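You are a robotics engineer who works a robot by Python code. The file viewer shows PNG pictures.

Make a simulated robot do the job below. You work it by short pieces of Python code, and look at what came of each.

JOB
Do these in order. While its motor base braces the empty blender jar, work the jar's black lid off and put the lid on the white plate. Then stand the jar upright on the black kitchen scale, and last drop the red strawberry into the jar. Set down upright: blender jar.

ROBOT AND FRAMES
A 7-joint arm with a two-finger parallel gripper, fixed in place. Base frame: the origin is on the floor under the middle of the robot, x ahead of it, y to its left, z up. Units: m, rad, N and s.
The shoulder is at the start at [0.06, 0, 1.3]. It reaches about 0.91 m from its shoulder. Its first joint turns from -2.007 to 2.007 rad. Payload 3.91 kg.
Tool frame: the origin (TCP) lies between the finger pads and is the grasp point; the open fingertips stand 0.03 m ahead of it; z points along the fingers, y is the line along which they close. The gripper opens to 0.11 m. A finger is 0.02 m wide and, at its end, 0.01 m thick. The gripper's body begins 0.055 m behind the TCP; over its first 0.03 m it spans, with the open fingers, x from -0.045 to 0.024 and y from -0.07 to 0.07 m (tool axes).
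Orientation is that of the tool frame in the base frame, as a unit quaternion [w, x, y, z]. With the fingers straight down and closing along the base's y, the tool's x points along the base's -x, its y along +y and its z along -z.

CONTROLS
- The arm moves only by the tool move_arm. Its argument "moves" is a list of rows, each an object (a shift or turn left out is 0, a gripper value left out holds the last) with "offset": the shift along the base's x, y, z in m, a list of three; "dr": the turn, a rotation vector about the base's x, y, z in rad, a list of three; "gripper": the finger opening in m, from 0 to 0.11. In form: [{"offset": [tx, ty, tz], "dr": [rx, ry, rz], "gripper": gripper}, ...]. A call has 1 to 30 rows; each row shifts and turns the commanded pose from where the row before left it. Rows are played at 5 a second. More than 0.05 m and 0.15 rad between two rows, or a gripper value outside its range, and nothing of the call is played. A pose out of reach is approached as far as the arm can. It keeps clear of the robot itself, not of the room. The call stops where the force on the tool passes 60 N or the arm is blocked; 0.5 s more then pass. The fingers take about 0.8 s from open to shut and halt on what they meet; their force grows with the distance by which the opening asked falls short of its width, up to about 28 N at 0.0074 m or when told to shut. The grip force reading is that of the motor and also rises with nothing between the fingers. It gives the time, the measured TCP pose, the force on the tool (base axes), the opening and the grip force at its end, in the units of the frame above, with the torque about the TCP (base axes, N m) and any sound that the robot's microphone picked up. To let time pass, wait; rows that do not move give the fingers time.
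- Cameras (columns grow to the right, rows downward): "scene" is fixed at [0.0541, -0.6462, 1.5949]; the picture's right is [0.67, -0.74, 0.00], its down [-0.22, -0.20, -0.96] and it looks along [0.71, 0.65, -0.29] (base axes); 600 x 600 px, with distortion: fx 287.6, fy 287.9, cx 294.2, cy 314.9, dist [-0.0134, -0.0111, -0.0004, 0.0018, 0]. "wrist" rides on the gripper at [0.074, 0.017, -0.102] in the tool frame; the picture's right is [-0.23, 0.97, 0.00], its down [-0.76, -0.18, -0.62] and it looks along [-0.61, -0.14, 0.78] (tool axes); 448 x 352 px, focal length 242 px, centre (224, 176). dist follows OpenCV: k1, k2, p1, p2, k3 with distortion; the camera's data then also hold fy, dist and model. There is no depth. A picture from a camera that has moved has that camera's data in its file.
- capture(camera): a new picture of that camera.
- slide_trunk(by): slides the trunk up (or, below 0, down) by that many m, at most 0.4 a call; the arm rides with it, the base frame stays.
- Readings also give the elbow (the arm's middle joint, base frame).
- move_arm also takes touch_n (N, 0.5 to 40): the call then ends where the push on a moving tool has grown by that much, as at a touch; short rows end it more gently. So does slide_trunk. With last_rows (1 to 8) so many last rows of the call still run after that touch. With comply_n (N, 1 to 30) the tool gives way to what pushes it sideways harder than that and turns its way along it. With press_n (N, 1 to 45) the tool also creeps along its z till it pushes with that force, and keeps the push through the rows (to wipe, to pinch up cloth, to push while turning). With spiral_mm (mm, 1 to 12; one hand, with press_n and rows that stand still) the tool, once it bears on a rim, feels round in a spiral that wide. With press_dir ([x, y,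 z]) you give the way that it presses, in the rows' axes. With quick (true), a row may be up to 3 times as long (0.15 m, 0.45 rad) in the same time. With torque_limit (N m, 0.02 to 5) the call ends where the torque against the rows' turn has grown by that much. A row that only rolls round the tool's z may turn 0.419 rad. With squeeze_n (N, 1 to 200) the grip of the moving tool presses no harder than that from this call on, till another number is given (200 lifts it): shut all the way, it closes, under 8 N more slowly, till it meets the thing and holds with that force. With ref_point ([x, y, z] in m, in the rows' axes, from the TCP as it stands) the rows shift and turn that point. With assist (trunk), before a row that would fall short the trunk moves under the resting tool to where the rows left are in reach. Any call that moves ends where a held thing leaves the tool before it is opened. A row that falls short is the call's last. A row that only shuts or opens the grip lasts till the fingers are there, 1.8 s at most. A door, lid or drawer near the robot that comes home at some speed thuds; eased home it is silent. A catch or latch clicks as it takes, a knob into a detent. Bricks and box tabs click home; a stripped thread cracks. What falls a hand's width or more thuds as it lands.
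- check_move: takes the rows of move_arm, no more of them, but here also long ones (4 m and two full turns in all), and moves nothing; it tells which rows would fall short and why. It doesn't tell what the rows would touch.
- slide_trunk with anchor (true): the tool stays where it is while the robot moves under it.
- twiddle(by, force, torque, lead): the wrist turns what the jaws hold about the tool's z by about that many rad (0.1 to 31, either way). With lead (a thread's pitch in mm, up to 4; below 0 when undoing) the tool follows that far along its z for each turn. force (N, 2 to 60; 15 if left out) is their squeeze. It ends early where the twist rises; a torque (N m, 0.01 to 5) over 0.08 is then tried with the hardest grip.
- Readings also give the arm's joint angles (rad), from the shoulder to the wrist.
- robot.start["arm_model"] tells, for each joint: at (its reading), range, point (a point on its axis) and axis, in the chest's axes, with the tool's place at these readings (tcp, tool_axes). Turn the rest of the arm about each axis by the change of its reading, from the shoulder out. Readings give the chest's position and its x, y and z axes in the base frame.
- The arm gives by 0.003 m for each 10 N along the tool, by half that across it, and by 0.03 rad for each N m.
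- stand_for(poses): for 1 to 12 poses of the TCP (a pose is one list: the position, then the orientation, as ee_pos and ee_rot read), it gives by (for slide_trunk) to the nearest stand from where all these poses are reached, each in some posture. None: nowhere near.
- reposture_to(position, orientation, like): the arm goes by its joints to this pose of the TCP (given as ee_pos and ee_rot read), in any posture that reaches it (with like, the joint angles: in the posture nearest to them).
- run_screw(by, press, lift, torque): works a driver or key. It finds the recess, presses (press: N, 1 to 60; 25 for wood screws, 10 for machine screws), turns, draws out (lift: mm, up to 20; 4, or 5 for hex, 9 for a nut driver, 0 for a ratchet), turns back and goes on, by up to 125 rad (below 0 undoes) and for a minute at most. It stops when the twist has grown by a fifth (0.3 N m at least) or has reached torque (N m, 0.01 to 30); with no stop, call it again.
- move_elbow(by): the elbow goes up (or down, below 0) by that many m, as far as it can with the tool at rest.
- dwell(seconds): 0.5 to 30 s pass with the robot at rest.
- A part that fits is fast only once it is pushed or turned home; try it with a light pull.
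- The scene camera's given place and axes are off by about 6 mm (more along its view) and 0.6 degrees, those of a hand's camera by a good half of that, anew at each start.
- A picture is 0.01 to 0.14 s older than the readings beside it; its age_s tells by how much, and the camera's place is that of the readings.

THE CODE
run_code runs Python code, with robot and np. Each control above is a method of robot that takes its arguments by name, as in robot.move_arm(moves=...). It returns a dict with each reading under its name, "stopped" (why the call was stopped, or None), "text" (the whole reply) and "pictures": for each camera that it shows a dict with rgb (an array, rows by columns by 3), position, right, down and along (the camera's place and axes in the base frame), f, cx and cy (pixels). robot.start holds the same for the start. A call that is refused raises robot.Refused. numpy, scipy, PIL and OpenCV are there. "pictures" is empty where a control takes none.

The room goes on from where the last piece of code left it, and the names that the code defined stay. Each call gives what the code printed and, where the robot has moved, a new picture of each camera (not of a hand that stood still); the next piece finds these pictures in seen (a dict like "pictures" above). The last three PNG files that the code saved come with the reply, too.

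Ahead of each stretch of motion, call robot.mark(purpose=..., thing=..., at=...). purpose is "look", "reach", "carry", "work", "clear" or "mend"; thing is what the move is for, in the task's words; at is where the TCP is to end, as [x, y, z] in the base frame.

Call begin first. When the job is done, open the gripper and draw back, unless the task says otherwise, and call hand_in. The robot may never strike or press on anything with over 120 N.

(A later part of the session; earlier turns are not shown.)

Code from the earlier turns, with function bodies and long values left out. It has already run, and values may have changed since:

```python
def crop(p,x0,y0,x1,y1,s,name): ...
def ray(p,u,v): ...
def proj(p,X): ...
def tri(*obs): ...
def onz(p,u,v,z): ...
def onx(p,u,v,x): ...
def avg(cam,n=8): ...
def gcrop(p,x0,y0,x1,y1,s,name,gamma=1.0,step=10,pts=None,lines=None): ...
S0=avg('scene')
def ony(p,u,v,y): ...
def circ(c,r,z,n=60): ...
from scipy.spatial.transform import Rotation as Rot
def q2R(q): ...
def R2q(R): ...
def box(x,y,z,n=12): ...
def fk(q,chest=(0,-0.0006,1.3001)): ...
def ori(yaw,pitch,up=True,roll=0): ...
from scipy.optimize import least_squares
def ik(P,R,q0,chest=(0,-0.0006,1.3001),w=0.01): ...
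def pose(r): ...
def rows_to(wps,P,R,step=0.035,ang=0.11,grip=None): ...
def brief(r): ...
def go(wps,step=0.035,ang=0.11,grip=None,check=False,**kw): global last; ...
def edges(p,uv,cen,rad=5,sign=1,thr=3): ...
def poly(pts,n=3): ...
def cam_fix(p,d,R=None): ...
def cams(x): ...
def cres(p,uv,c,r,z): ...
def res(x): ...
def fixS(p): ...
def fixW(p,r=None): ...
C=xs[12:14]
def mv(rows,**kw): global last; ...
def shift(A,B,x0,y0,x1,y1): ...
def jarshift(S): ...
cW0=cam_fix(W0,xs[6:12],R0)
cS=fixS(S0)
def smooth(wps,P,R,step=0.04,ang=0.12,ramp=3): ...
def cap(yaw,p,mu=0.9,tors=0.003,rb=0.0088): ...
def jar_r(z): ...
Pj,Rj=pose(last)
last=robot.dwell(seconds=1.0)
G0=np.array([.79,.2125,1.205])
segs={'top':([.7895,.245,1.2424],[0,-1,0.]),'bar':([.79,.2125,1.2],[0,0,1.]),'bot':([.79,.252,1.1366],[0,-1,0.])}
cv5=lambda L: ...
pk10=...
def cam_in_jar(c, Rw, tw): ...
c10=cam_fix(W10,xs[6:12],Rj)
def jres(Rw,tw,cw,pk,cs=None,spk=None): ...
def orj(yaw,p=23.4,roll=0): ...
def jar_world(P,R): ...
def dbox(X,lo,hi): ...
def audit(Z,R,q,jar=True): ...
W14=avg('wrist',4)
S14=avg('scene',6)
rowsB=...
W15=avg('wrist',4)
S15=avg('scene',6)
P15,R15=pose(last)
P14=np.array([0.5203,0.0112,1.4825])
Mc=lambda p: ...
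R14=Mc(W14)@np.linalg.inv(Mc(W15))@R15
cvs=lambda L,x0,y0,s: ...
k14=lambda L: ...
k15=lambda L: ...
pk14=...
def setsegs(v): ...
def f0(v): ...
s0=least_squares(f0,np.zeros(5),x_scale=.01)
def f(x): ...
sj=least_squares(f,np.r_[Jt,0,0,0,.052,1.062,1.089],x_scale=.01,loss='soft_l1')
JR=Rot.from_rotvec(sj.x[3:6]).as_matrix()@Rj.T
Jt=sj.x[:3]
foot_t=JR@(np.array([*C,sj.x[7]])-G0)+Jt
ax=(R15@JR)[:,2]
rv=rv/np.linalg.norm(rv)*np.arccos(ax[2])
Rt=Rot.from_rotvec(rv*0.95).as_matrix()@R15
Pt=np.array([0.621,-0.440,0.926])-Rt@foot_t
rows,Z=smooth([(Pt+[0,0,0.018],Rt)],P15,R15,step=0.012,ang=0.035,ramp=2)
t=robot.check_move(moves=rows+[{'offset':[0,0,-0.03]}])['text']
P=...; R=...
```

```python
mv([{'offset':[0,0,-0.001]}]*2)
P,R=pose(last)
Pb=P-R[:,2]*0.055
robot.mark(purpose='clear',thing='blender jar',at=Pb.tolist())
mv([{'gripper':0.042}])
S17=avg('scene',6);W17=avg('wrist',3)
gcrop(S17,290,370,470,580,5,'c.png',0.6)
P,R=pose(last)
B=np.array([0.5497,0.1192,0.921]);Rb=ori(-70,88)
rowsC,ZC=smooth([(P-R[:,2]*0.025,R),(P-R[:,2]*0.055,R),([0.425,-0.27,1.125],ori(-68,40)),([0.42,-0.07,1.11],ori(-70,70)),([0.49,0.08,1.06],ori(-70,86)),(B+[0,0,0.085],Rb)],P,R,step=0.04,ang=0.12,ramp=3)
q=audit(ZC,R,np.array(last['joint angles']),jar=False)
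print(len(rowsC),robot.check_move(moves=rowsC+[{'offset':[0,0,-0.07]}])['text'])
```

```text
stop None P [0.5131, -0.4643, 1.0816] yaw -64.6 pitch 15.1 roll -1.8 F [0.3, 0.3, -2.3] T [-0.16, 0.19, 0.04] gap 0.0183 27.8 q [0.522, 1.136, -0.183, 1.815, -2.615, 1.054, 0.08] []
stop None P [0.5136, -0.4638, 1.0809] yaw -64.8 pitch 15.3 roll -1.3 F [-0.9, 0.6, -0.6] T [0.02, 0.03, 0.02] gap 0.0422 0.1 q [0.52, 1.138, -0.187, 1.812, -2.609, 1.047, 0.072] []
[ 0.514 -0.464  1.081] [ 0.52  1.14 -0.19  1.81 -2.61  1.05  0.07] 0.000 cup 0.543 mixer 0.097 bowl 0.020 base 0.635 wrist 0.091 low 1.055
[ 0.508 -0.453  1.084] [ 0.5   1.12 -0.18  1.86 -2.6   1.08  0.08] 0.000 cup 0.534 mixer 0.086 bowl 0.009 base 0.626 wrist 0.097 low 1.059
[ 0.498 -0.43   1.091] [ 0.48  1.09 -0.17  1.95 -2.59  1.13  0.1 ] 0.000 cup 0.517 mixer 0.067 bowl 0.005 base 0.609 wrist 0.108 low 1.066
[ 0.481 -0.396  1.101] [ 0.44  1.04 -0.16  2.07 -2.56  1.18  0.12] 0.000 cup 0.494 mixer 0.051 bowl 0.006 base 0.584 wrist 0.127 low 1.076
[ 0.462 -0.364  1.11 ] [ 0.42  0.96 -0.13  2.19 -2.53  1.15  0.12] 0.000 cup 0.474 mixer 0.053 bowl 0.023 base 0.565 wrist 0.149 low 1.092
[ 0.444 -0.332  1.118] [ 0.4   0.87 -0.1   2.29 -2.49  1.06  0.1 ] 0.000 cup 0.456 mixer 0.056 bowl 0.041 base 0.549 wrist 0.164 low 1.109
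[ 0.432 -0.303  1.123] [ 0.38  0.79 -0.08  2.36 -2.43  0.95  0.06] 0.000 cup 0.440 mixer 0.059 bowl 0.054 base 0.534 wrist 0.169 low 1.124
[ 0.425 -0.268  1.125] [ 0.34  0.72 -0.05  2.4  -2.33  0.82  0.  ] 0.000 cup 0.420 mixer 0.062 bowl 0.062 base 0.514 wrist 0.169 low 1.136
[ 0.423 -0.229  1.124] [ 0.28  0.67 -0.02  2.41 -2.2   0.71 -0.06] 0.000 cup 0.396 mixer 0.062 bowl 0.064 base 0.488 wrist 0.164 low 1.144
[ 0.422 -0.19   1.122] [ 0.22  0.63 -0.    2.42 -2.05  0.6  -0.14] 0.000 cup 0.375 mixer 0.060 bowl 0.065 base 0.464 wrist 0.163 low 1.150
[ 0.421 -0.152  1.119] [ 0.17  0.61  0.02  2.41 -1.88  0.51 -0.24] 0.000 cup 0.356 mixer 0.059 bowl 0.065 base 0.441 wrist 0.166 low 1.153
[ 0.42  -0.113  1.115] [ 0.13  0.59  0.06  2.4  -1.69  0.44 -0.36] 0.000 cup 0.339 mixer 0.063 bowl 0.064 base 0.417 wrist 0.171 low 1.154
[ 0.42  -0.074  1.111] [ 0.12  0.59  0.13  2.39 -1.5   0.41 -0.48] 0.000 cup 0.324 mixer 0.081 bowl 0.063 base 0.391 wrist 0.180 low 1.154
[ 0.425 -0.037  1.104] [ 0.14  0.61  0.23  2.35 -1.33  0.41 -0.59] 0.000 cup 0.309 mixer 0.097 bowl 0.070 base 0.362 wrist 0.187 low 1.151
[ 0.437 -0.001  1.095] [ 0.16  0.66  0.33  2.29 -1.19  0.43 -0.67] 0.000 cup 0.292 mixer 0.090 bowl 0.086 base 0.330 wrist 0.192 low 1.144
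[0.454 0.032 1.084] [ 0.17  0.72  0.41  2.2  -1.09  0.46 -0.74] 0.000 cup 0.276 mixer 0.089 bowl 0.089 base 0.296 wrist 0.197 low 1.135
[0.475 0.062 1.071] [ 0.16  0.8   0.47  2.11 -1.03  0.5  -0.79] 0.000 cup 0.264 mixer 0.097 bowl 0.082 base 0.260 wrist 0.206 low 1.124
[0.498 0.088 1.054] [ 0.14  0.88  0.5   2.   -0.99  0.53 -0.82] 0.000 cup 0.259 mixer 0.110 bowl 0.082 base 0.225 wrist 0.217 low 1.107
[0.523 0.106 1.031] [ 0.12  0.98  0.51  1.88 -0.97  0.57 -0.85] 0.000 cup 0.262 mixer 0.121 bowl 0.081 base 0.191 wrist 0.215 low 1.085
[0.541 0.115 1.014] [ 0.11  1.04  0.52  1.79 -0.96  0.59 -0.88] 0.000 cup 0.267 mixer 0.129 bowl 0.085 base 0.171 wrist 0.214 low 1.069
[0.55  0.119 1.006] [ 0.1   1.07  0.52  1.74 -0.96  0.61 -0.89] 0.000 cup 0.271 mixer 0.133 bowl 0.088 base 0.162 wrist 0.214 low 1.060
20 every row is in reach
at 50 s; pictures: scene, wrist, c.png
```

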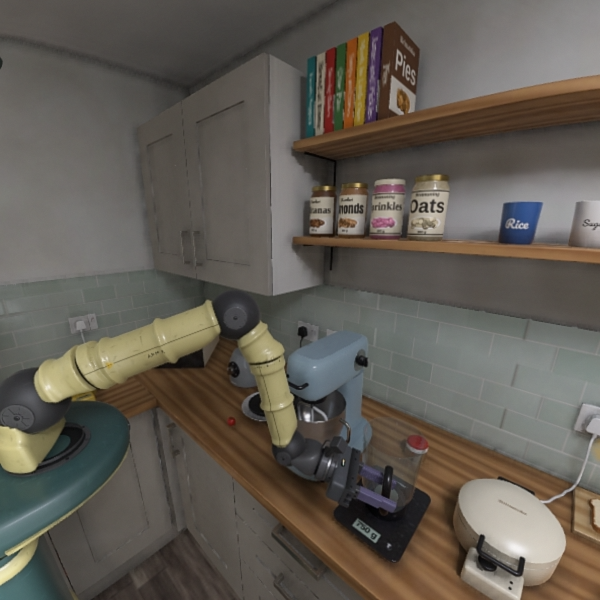

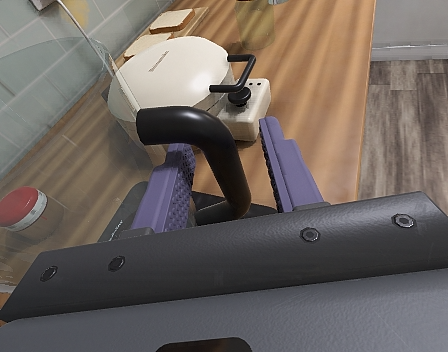

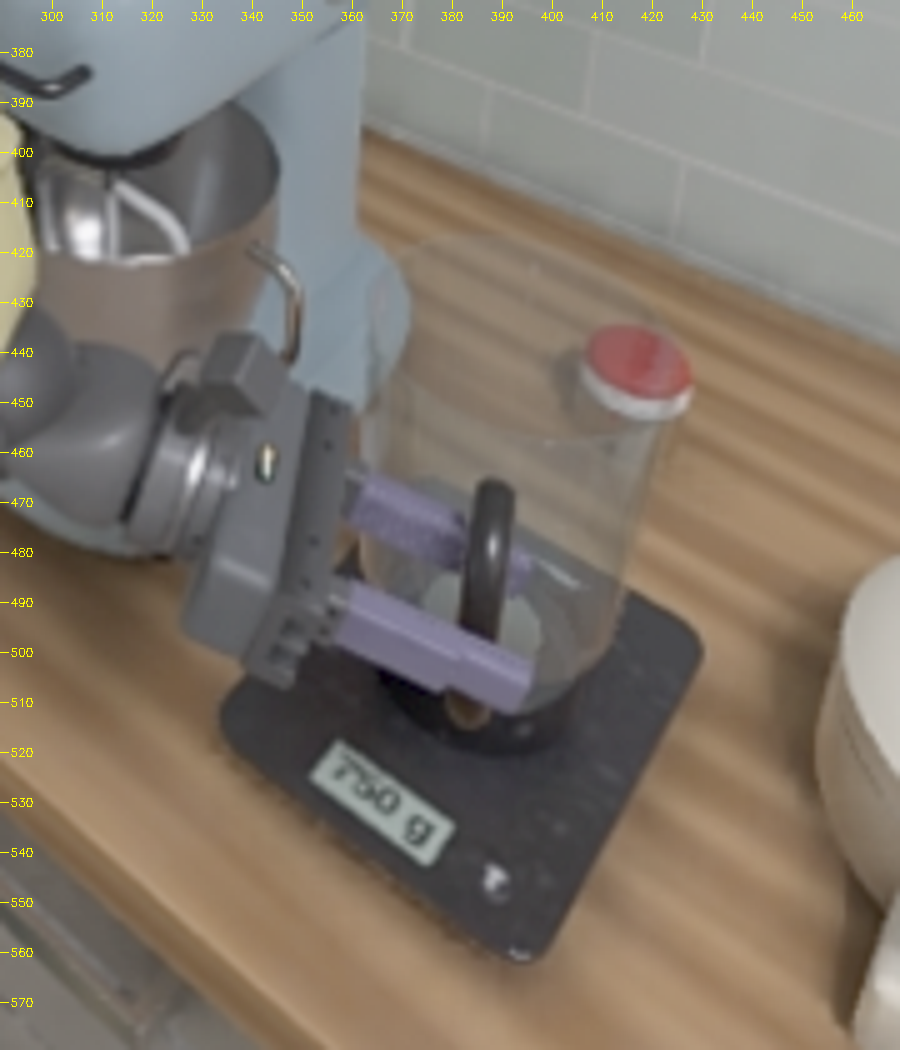

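```python
mv([{'offset':(-R[:,2]*d).tolist()} for d in (0.015,0.02,0.015)])
P,R=pose(last)
robot.mark(purpose='reach',thing='red strawberry',at=(B+[0,0,0.02]).tolist())
rowsC,ZC=smooth([([0.425,-0.27,1.125],ori(-68,40)),([0.42,-0.07,1.11],ori(-70,70)),([0.49,0.08,1.06],ori(-70,86)),(B+[0,0,0.08],Rb)],P,R,step=0.042,ang=0.13,ramp=2)
rowsC[6]['gripper']=0.056
mv(rowsC)
S18=avg('scene',8);W18=avg('wrist',4);c18=fixW(W18)
gcrop(W18,140,40,320,200,6,'a.png',0.7,pts=proj(c18,B))
gcrop(S18,330,390,450,570,6,'c.png',0.7)
```

```text
stop None P [0.4921, -0.4192, 1.0925] yaw -64.7 pitch 15.3 roll -1.2 F [1.2, -0.3, -0.1] T [0.05, -0.05, 0.01] gap 0.0422 0.1 q [0.466, 1.079, -0.175, 1.986, -2.581, 1.15, 0.112] []
stop None P [0.552, 0.1199, 1.0016] yaw -80.0 pitch 87.9 roll 0.4 F [-0.5, 0.4, 0.0] T [0.0, 0.01, -0.04] gap 0.0564 0.0 q [0.052, 1.063, 0.452, 1.73, -0.873, 0.574, -0.956] []
at 55 s; pictures: scene, wrist, a.png, c.png
```

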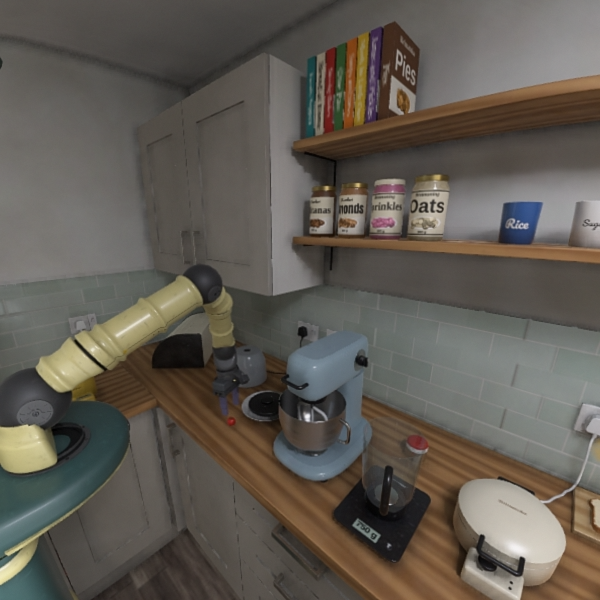

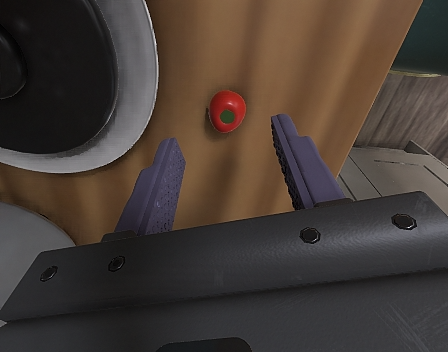

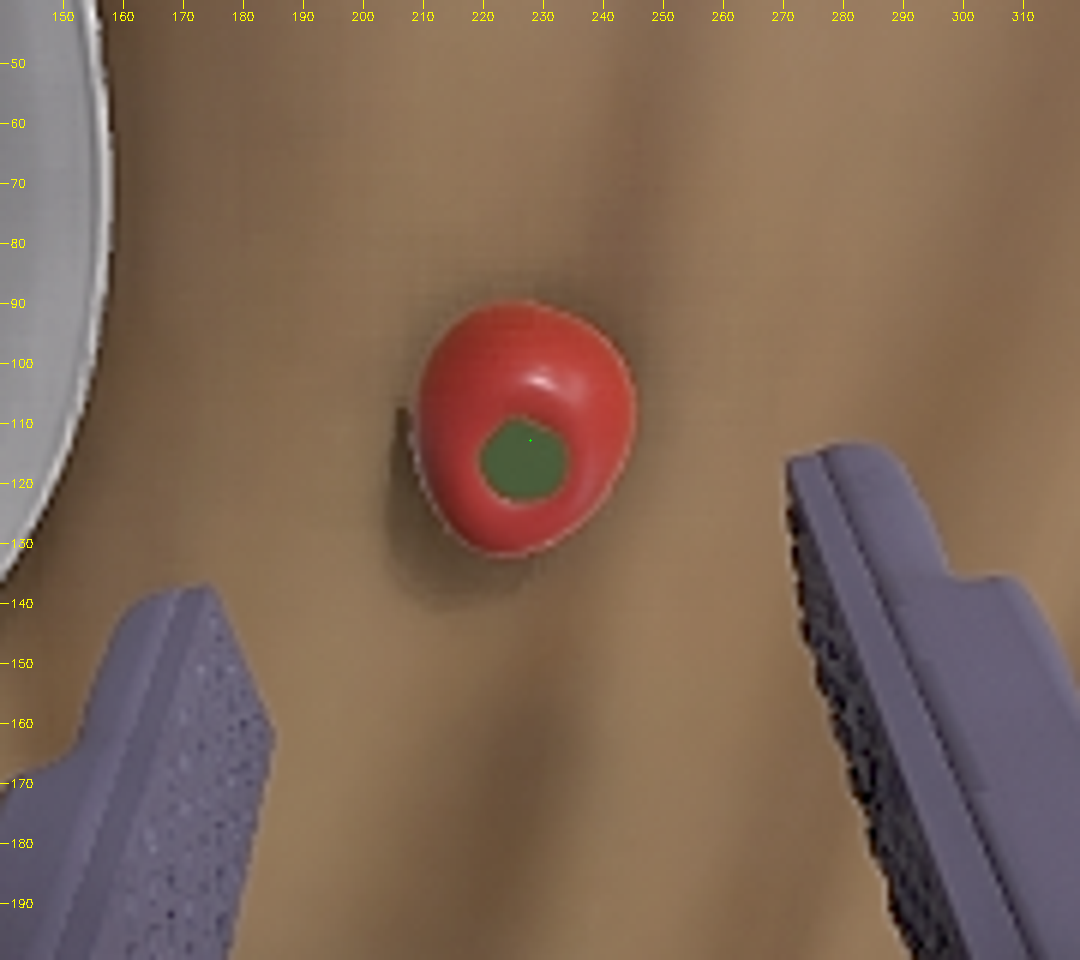

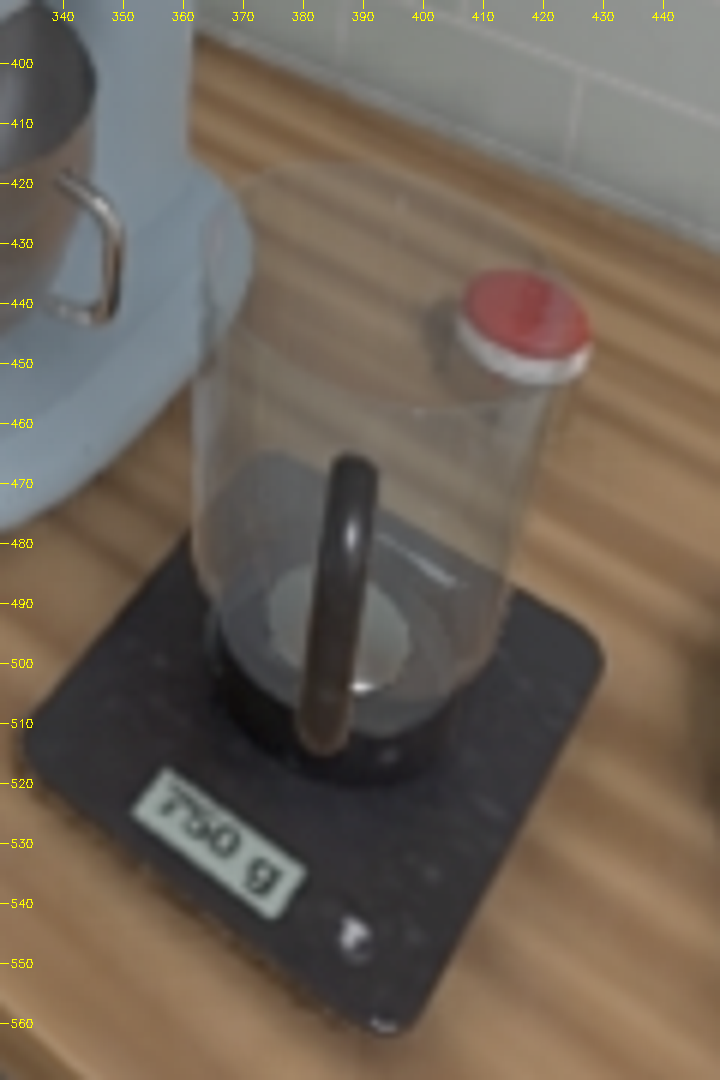

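```python
B2,e=tri((cS,231,421),(cW0,335,74),(c18,226.8,110));print(B2,e,'leaf',tri((cW0,336,74.8),(c18,226.5,116.3)))
B2=onz(c18,226.8,110,0.922);print(B2)
P,R=pose(last)
Tg=B2-Rb[:,2]*0.021
robot.mark(purpose='reach',thing='red strawberry',at=Tg.tolist())
rows,Z=smooth([(Tg,Rb)],P,R,step=0.02,ramp=2)
mv(rows)
if abs(last['ft_force'][2])<3:
    mv([{'gripper':0.0}],squeeze_n=5)
W19=avg('wrist',3)
gcrop(W19,140,70,320,230,5,'a.png',0.7)
```

```text
[0.5498 0.1188 0.9207] [0.001, 0.0009, 0.0018] leaf (array([0.5507, 0.1206, 0.9256]), [0.0003, 0.0003])
[0.5508 0.1166 0.922 ]
stop None P [0.5493, 0.1166, 0.9423] yaw -69.8 pitch 88.2 roll -0.0 F [-0.1, -0.2, 0.2] T [0.01, 0.0, 0.03] gap 0.0564 0.0 q [0.021, 1.18, 0.389, 1.689, -0.96, 0.483, -0.888] []
stop None P [0.5501, 0.1159, 0.9421] yaw -74.9 pitch 88.2 roll 0.1 F [0.5, -0.4, 1.6] T [-0.01, 0.04, 0.02] gap 0.0274 3.5 q [0.024, 1.18, 0.391, 1.688, -0.956, 0.487, -0.894] []
at 59 s; pictures: scene, wrist, a.png
```

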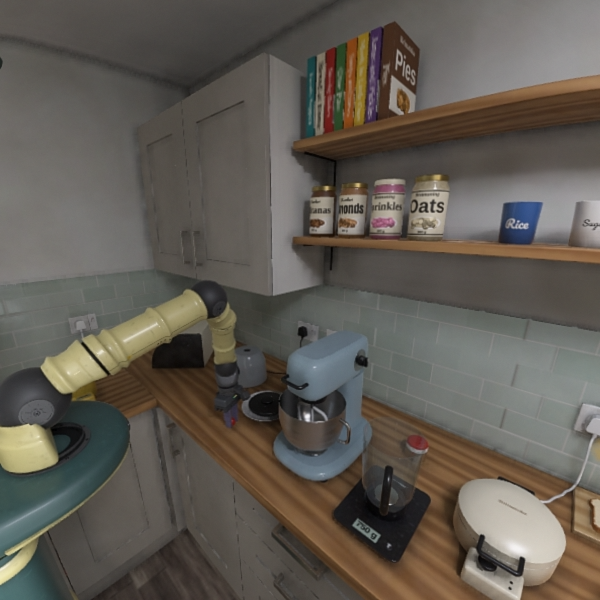

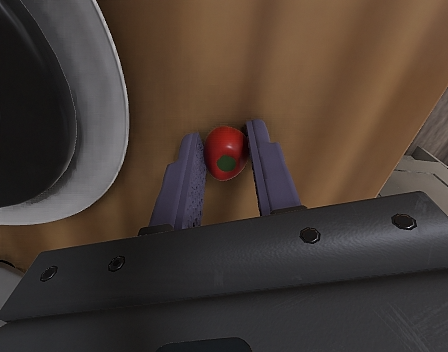

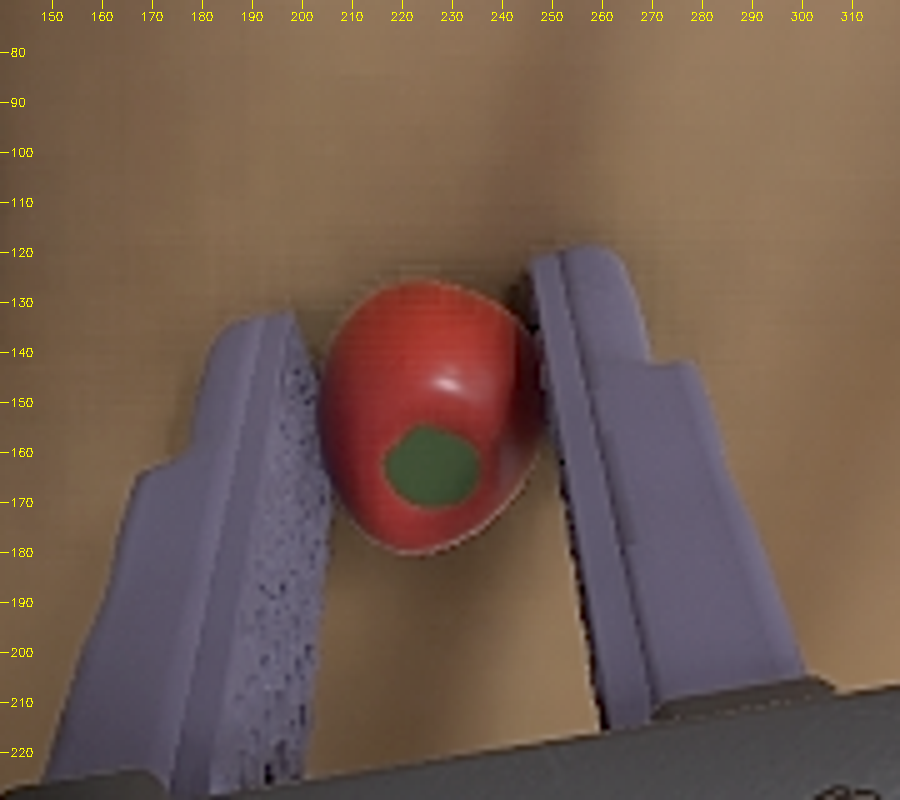

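```python
k18=lambda L:cvs(L,330,390,6)
rim=k18([(265,175),(340,156),(430,175),(520,230),(300,380),(420,412),(500,403)])
foot=k18([(225,715),(280,765),(360,788),(425,775)])
sf=least_squares(lambda x:np.r_[cres(cS,rim,x[:2],x[2],x[3]),cres(cS,foot,x[:2],.051,.926),(x[3]-1.135)/.003,proj(cS,[x[0],x[1],.956])[0]-k18([(338,630)])[0]],[.62,-.44,.07,1.135],x_scale=.01);print(sf.x,sf.fun.round(1))
J=sf.x[:2]
P,R=pose(last);Rd=ori(-80,86)
rowsD,ZD=smooth([(P+[-0.005,-0.003,0.05],R),([0.48,0.04,1.12],ori(-72,88)),([0.425,-0.15,1.21],ori(-76,86)),([0.47,-0.345,1.23],Rd),([J[0],J[1],1.21],Rd)],P,R,step=0.042,ramp=3)
audit(np.vstack([ZD,ZD[-1]-[0,0,.11,0,0,0]]),R,np.array(last['joint angles']),jar=False)
print(len(rowsD),robot.check_move(moves=rowsD+[{'offset':[0,0,-0.11]}])['text'])
```

```text
[ 0.6189 -0.4385  0.0697  1.1334] [-0.9  0.7  0.4 -0.5  0.7  0.2 -0.5  0.  -0.4 -0.8 -0.1 -0.5 -0.3 -1. ]
[0.55  0.116 0.942] [ 0.03  1.19  0.39  1.68 -0.95  0.49 -0.9 ] 0.000 cup 0.330 mixer 0.134 bowl 0.084 base 0.163 wrist 0.193 low 0.996
[0.549 0.116 0.956] [ 0.04  1.16  0.41  1.7  -0.94  0.51 -0.9 ] 0.000 cup 0.317 mixer 0.131 bowl 0.084 base 0.164 wrist 0.195 low 1.010
[0.547 0.114 0.983] [ 0.06  1.1   0.44  1.74 -0.92  0.53 -0.92] 0.000 cup 0.293 mixer 0.127 bowl 0.082 base 0.167 wrist 0.200 low 1.037
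[0.537 0.106 1.022] [ 0.1   1.    0.47  1.81 -0.89  0.56 -0.94] 0.000 cup 0.263 mixer 0.120 bowl 0.077 base 0.180 wrist 0.209 low 1.076
[0.52  0.091 1.056] [ 0.15  0.91  0.5   1.91 -0.87  0.56 -0.95] 0.000 cup 0.243 mixer 0.105 bowl 0.079 base 0.206 wrist 0.213 low 1.110
[0.502 0.071 1.086] [ 0.22  0.81  0.53  2.   -0.84  0.56 -0.98] 0.000 cup 0.234 mixer 0.089 bowl 0.084 base 0.239 wrist 0.196 low 1.140
[0.484 0.046 1.114] [ 0.3   0.73  0.57  2.08 -0.81  0.57 -1.02] 0.000 cup 0.234 mixer 0.073 bowl 0.098 base 0.276 wrist 0.183 low 1.168
[0.469 0.017 1.139] [ 0.41  0.65  0.61  2.13 -0.77  0.58 -1.1 ] 0.000 cup 0.240 mixer 0.059 bowl 0.104 base 0.313 wrist 0.172 low 1.193
[ 0.455 -0.015  1.16 ] [ 0.52  0.58  0.65  2.18 -0.73  0.6  -1.19] 0.000 cup 0.253 mixer 0.062 bowl 0.103 base 0.351 wrist 0.166 low 1.213
[ 0.443 -0.05   1.177] [ 0.64  0.53  0.68  2.2  -0.69  0.61 -1.29] 0.000 cup 0.269 mixer 0.068 bowl 0.111 base 0.389 wrist 0.166 low 1.231
[ 0.433 -0.086  1.193] [ 0.77  0.49  0.71  2.2  -0.65  0.64 -1.41] 0.000 cup 0.289 mixer 0.045 bowl 0.126 base 0.427 wrist 0.170 low 1.246
[ 0.426 -0.125  1.205] [ 0.88  0.47  0.73  2.18 -0.62  0.66 -1.53] 0.000 cup 0.313 mixer 0.044 bowl 0.139 base 0.463 wrist 0.179 low 1.258
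[ 0.425 -0.165  1.213] [ 0.98  0.48  0.74  2.13 -0.6   0.7  -1.63] 0.000 cup 0.337 mixer 0.045 bowl 0.147 base 0.498 wrist 0.185 low 1.266
[ 0.429 -0.205  1.218] [ 1.04  0.51  0.73  2.06 -0.59  0.74 -1.73] 0.000 cup 0.361 mixer 0.041 bowl 0.151 base 0.530 wrist 0.188 low 1.272
[ 0.437 -0.245  1.223] [ 1.09  0.55  0.72  1.96 -0.59  0.8  -1.8 ] 0.000 cup 0.387 mixer 0.036 bowl 0.154 base 0.562 wrist 0.187 low 1.276
[ 0.447 -0.285  1.227] [ 1.12  0.61  0.71  1.84 -0.59  0.86 -1.87] 0.000 cup 0.413 mixer 0.034 bowl 0.156 base 0.593 wrist 0.187 low 1.280
[ 0.46  -0.324  1.229] [ 1.13  0.67  0.7   1.7  -0.59  0.93 -1.93] 0.000 cup 0.439 mixer 0.046 bowl 0.158 base 0.622 wrist 0.192 low 1.283
[ 0.48  -0.359  1.23 ] [ 1.11  0.75  0.69  1.54 -0.6   1.01 -1.99] 0.000 cup 0.462 mixer 0.074 bowl 0.158 base 0.648 wrist 0.201 low 1.283
[ 0.509 -0.387  1.227] [ 1.06  0.85  0.67  1.34 -0.61  1.1  -2.04] 0.000 cup 0.475 mixer 0.091 bowl 0.158 base 0.664 wrist 0.208 low 1.280
[ 0.544 -0.409  1.222] [ 0.99  0.96  0.66  1.12 -0.62  1.2  -2.09] 0.000 cup 0.482 mixer 0.111 bowl 0.159 base 0.673 wrist 0.217 low 1.276
[ 0.581 -0.426  1.217] [ 0.89  1.09  0.64  0.82 -0.63  1.33 -2.16] 0.000 cup 0.487 mixer 0.127 bowl 0.160 base 0.678 wrist 0.225 low 1.270
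[ 0.606 -0.435  1.212] [ 0.79  1.22  0.63  0.51 -0.64  1.46 -2.24] 0.000 cup 0.490 mixer 0.136 bowl 0.160 base 0.681 wrist 0.229 low 1.266
[ 0.619 -0.439  1.21 ] [ 0.71  1.33  0.62  0.22 -0.65  1.57 -2.33] 0.017 cup 0.492 mixer 0.139 bowl 0.160 base 0.682 wrist 0.228 low 1.263
[ 0.619 -0.439  1.1  ] [ 0.76  1.4   0.61  0.44 -0.66  1.33 -2.25] 0.000 cup 0.513 mixer 0.137 bowl 0.077 base 0.657 wrist 0.183 low 1.153
22 would fall short: row 22 (row 22: the arm is stretched; short by 0.004 m and 0.0 rad; another posture of the arm reaches the last pose; with assist the robot looks for a place from which the rows are in reach)
at 59 s; pictures: scene, wrist
```

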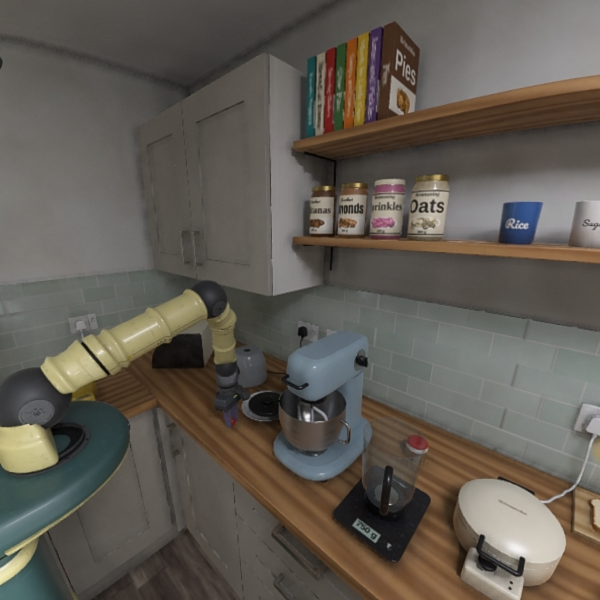

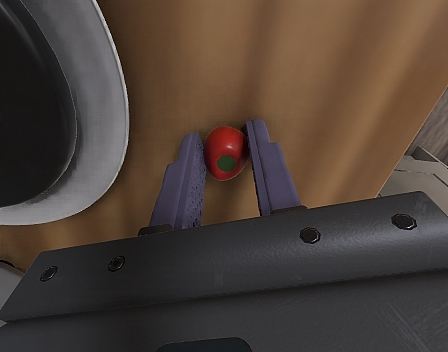

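```python
Rd=ori(-68,76)
Td=np.array([J[0],J[1],1.088])-Rd[:,2]*0.021
rowsD,ZD=smooth([(P+[-0.005,-0.003,0.05],R),([0.475,0.04,1.12],ori(-70,87)),([0.415,-0.15,1.20],ori(-70,83)),([0.465,-0.345,1.22],ori(-69,79)),(Td+[-0.003,0.003,0.095],Rd)],P,R,step=0.042,ramp=3)
t=robot.check_move(moves=rowsD+[{'offset':[0.003,-0.003,-0.095]}])['text'];print(len(rowsD),t)
if 'every row' in t:
    robot.mark(purpose='carry',thing='red strawberry',at=Td.tolist())
    mv(rowsD);print(last['elbow'])
    S20=avg('scene',4);W20=avg('wrist',4)
    gcrop(W20,80,0,400,240,4,'a.png',0.7,step=20,pts=proj(fixW(W20),circ(J,.07,1.134)))
    gcrop(S20,300,280,470,570,4,'c.png',0.7,step=20)
```

```text
22 every row is in reach
stop None P [0.6116, -0.4288, 1.2022] yaw -67.9 pitch 76.0 roll -0.0 F [-0.3, -0.4, -0.4] T [0.01, -0.01, 0.02] gap 0.0273 3.7 q [0.852, 1.08, 0.616, 0.894, -0.754, 1.14, -2.251] []
[0.308, -0.2534, 1.4541]
at 63 s; pictures: scene, wrist, a.png, c.png
```

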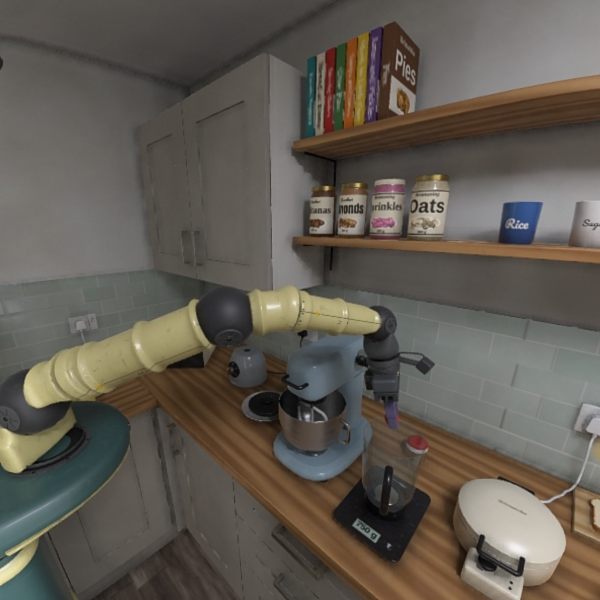

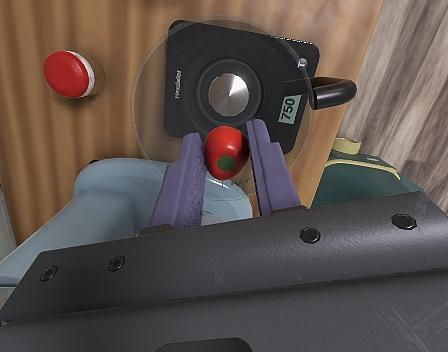

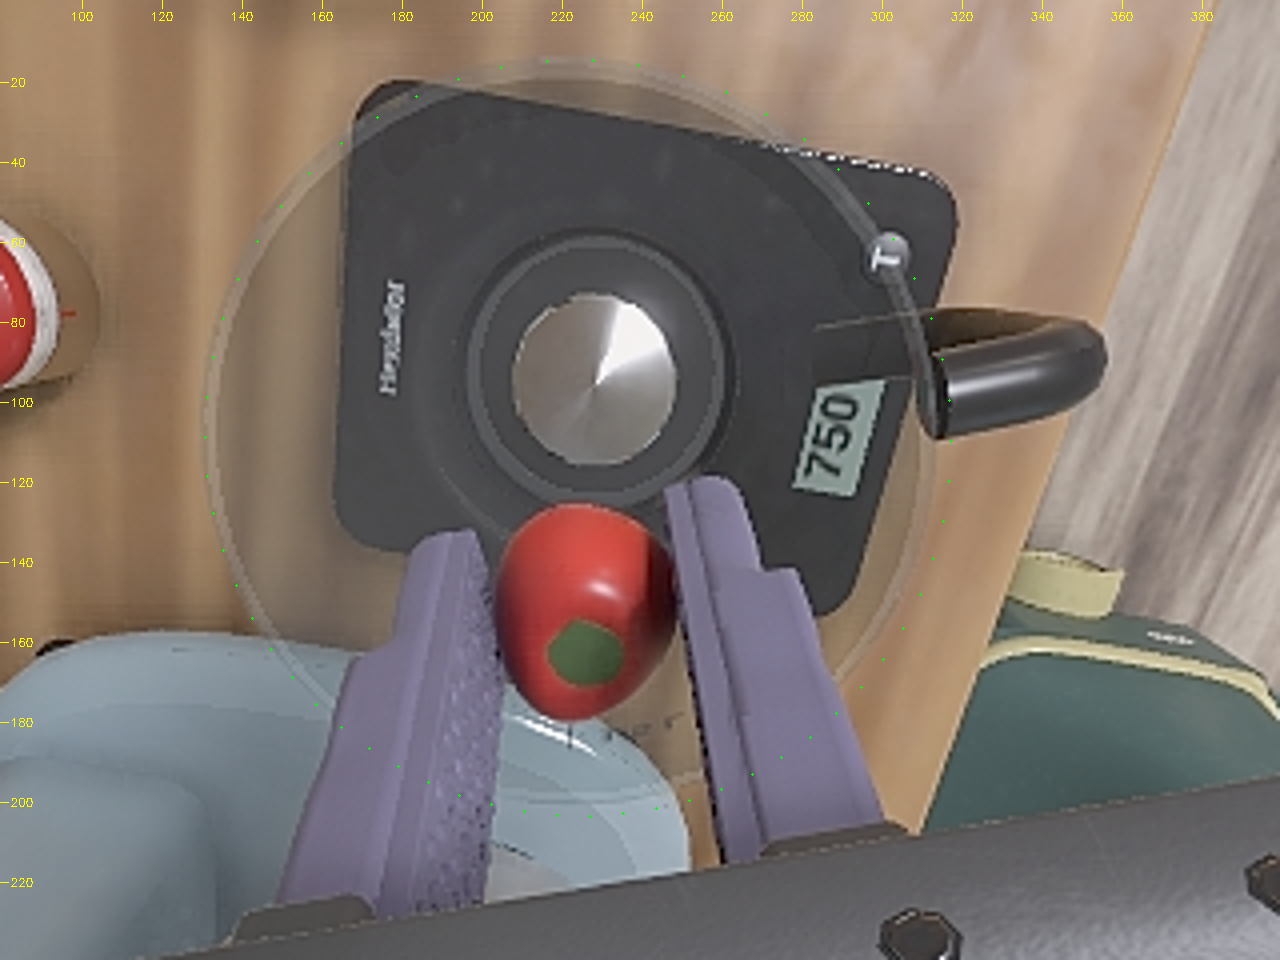

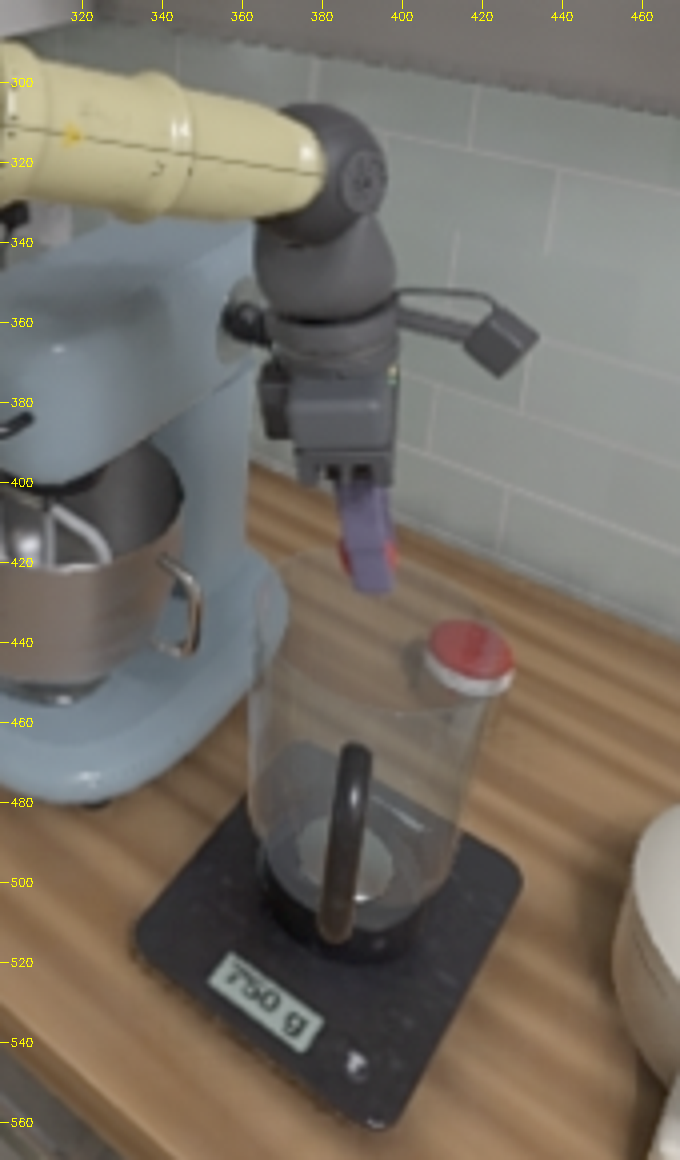

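```python
P,R=pose(last)
rows,Z=smooth([(Td+[0.002,0,0.002],Rd)],P,R,step=0.03,ramp=2)
mv(rows)
robot.mark(purpose='clear',thing='red strawberry',at=[0.52,-0.40,1.29])
mv([{'gripper':0.05},{}]);print(last['text'])
S21=avg('scene',4);W21=avg('wrist',4)
gcrop(W21,80,0,400,240,3,'a.png',0.7,step=20)
gcrop(S21,320,380,450,570,5,'c.png',0.7,step=20)
```

```text
stop None P [0.6188, -0.436, 1.1123] yaw -68.1 pitch 75.9 roll 0.0 F [0.8, 0.5, -0.4] T [0.05, 0.0, 0.02] gap 0.0273 3.0 q [0.829, 1.216, 0.562, 0.878, -0.785, 1.011, -2.224] []
stop None P [0.6189, -0.4361, 1.1121] yaw -68.1 pitch 75.9 roll 0.0 F [-0.1, -0.1, 0.1] T [0.0, 0.01, 0.02] gap 0.05 0.0 q [0.829, 1.218, 0.562, 0.878, -0.785, 1.009, -2.224] ['heard: thud']
clock: 65.7
ee_pos: [0.6189, -0.4361, 1.1121]
ee_rot: [0.069, 0.823, -0.555, 0.102]
ft_force: [-0.1, -0.1, 0.1]
mean force: [-0.15, 0.02, 0.17]
torque: [0.0, 0.01, 0.02]
finger_gap: 0.05
grasp_force: 0.0
joint angles: [0.829, 1.218, 0.562, 0.878, -0.785, 1.009, -2.224]
elbow: [0.3283, -0.2634, 1.4019]
joints allow a turn about the tool's z of: [5.76, -0.873]
trunk travel left (down, up): [-0.884, 0.106]
chest position: [0.0004, 0.0002, 1.2988]
chest axes: [[1.0, -0.0001, -0.0002], [0.0001, 1.0, 0.0001], [0.0002, -0.0001, 1.0]]
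heard: thud
at 66 s; pictures: scene, wrist, a.png, c.png
```

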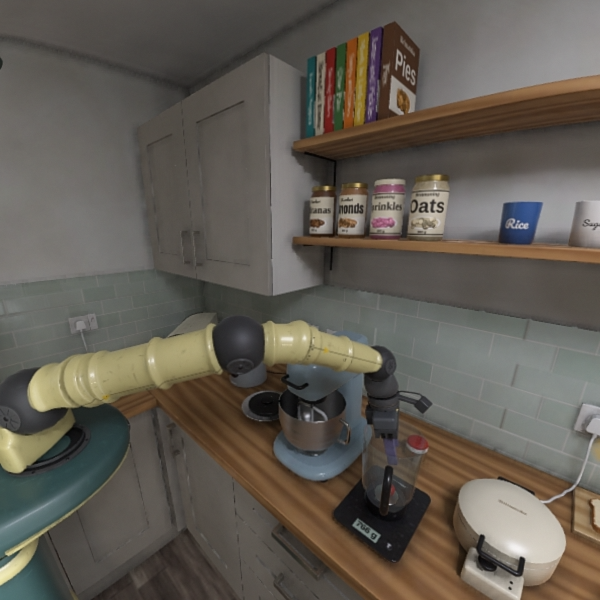

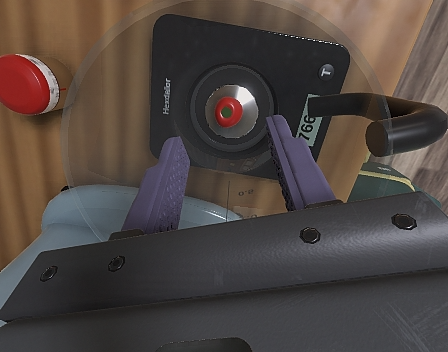

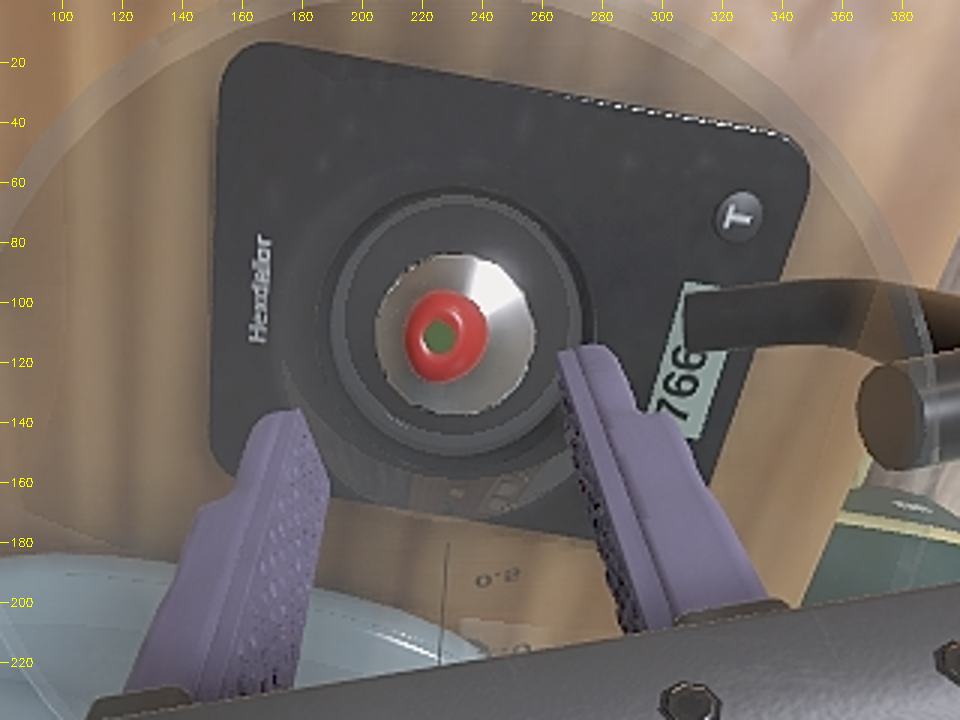

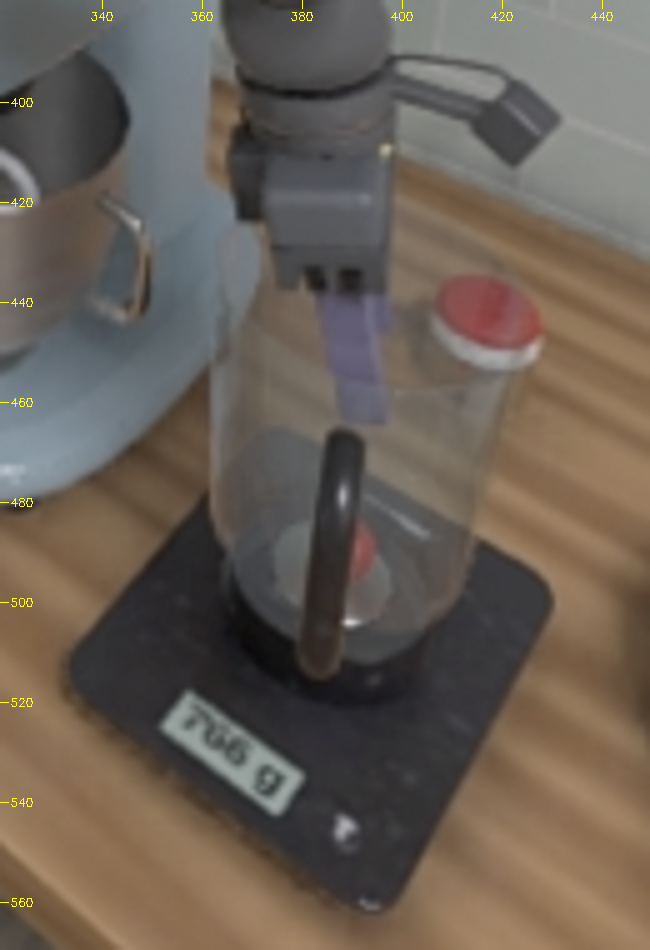

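```python
P,R=pose(last)
rows,Z=smooth([(P+[-0.008,0.004,0.085],R),([0.52,-0.40,1.29],R)],P,R,step=0.04,ramp=2)
rows[4]['gripper']=0.11
t=robot.check_move(moves=rows)['text'];print(len(rows),t)
if 'every row' in t: mv(rows)
S22=avg('scene',6)
d=np.abs(S22['rgb'].astype(float)-S0['rgb'].astype(float)*S22['rgb'][330:].mean()/S0['rgb'][330:].mean())
gcrop({'rgb':np.clip(d*4,0,255)},140,280,600,600,2,'a.png',1,step=50)
gcrop(S22,200,320,460,580,4,'c.png',0.7,step=20)
```

```text
7 every row is in reach
stop None P [0.5201, -0.4001, 1.2906] yaw -68.0 pitch 75.6 roll -0.0 F [0.0, 0.5, -0.8] T [0.01, 0.02, 0.0] gap 0.1102 0.1 q [1.059, 0.744, 0.691, 1.349, -0.691, 1.058, -2.201] []
at 68 s; pictures: scene, wrist, a.png, c.png
```

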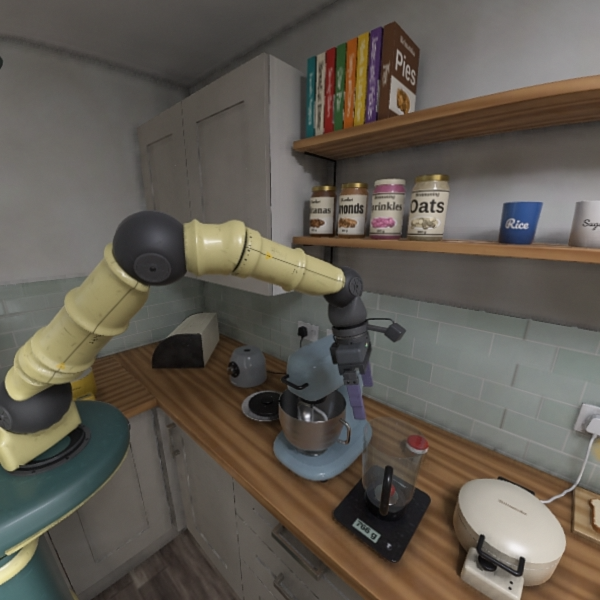

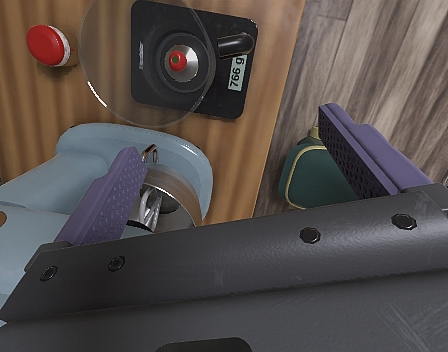

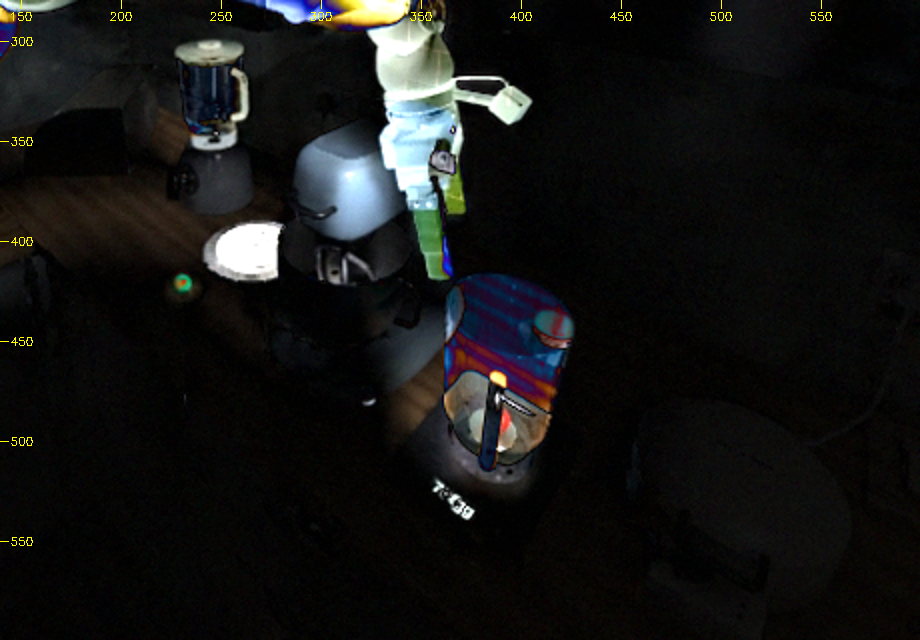

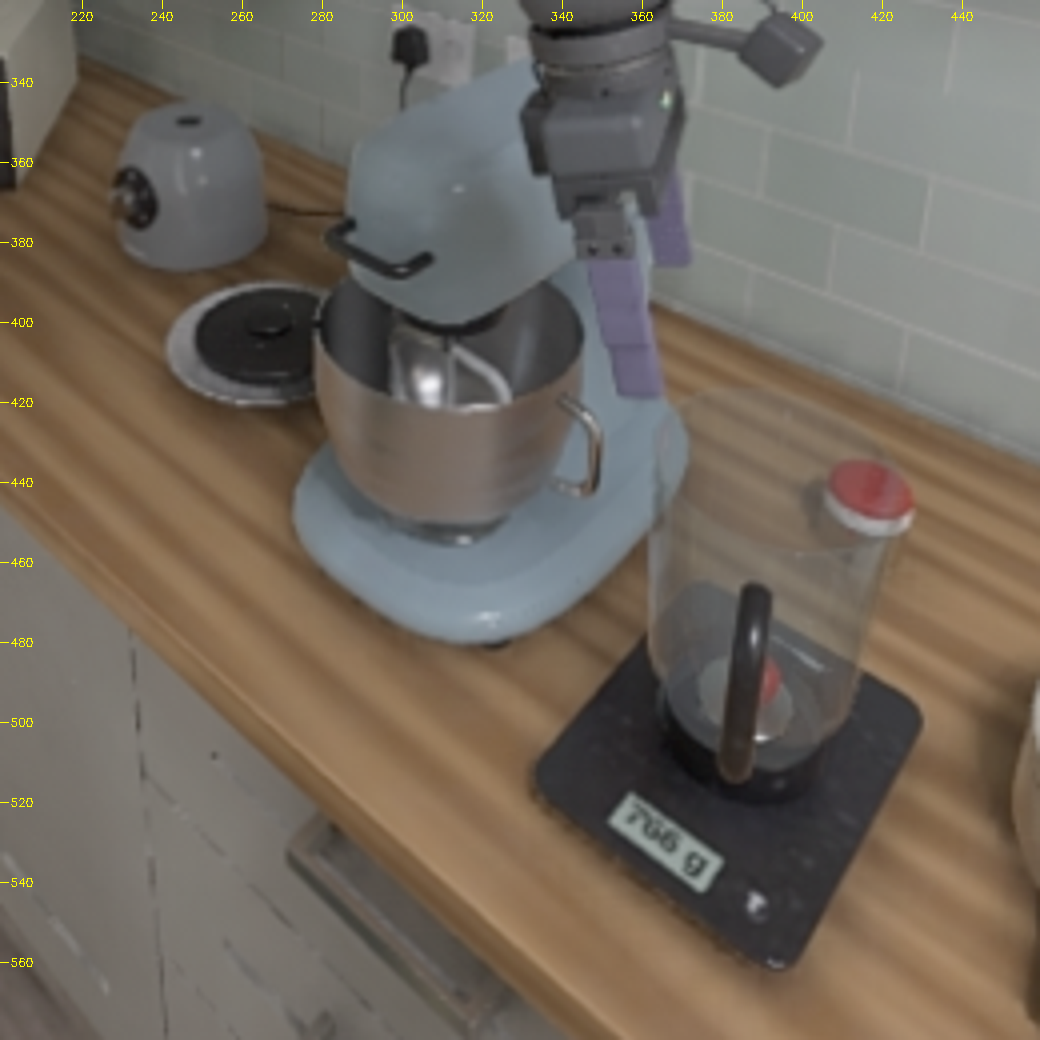

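Request:
hand_in()

```text
Handed in.
```

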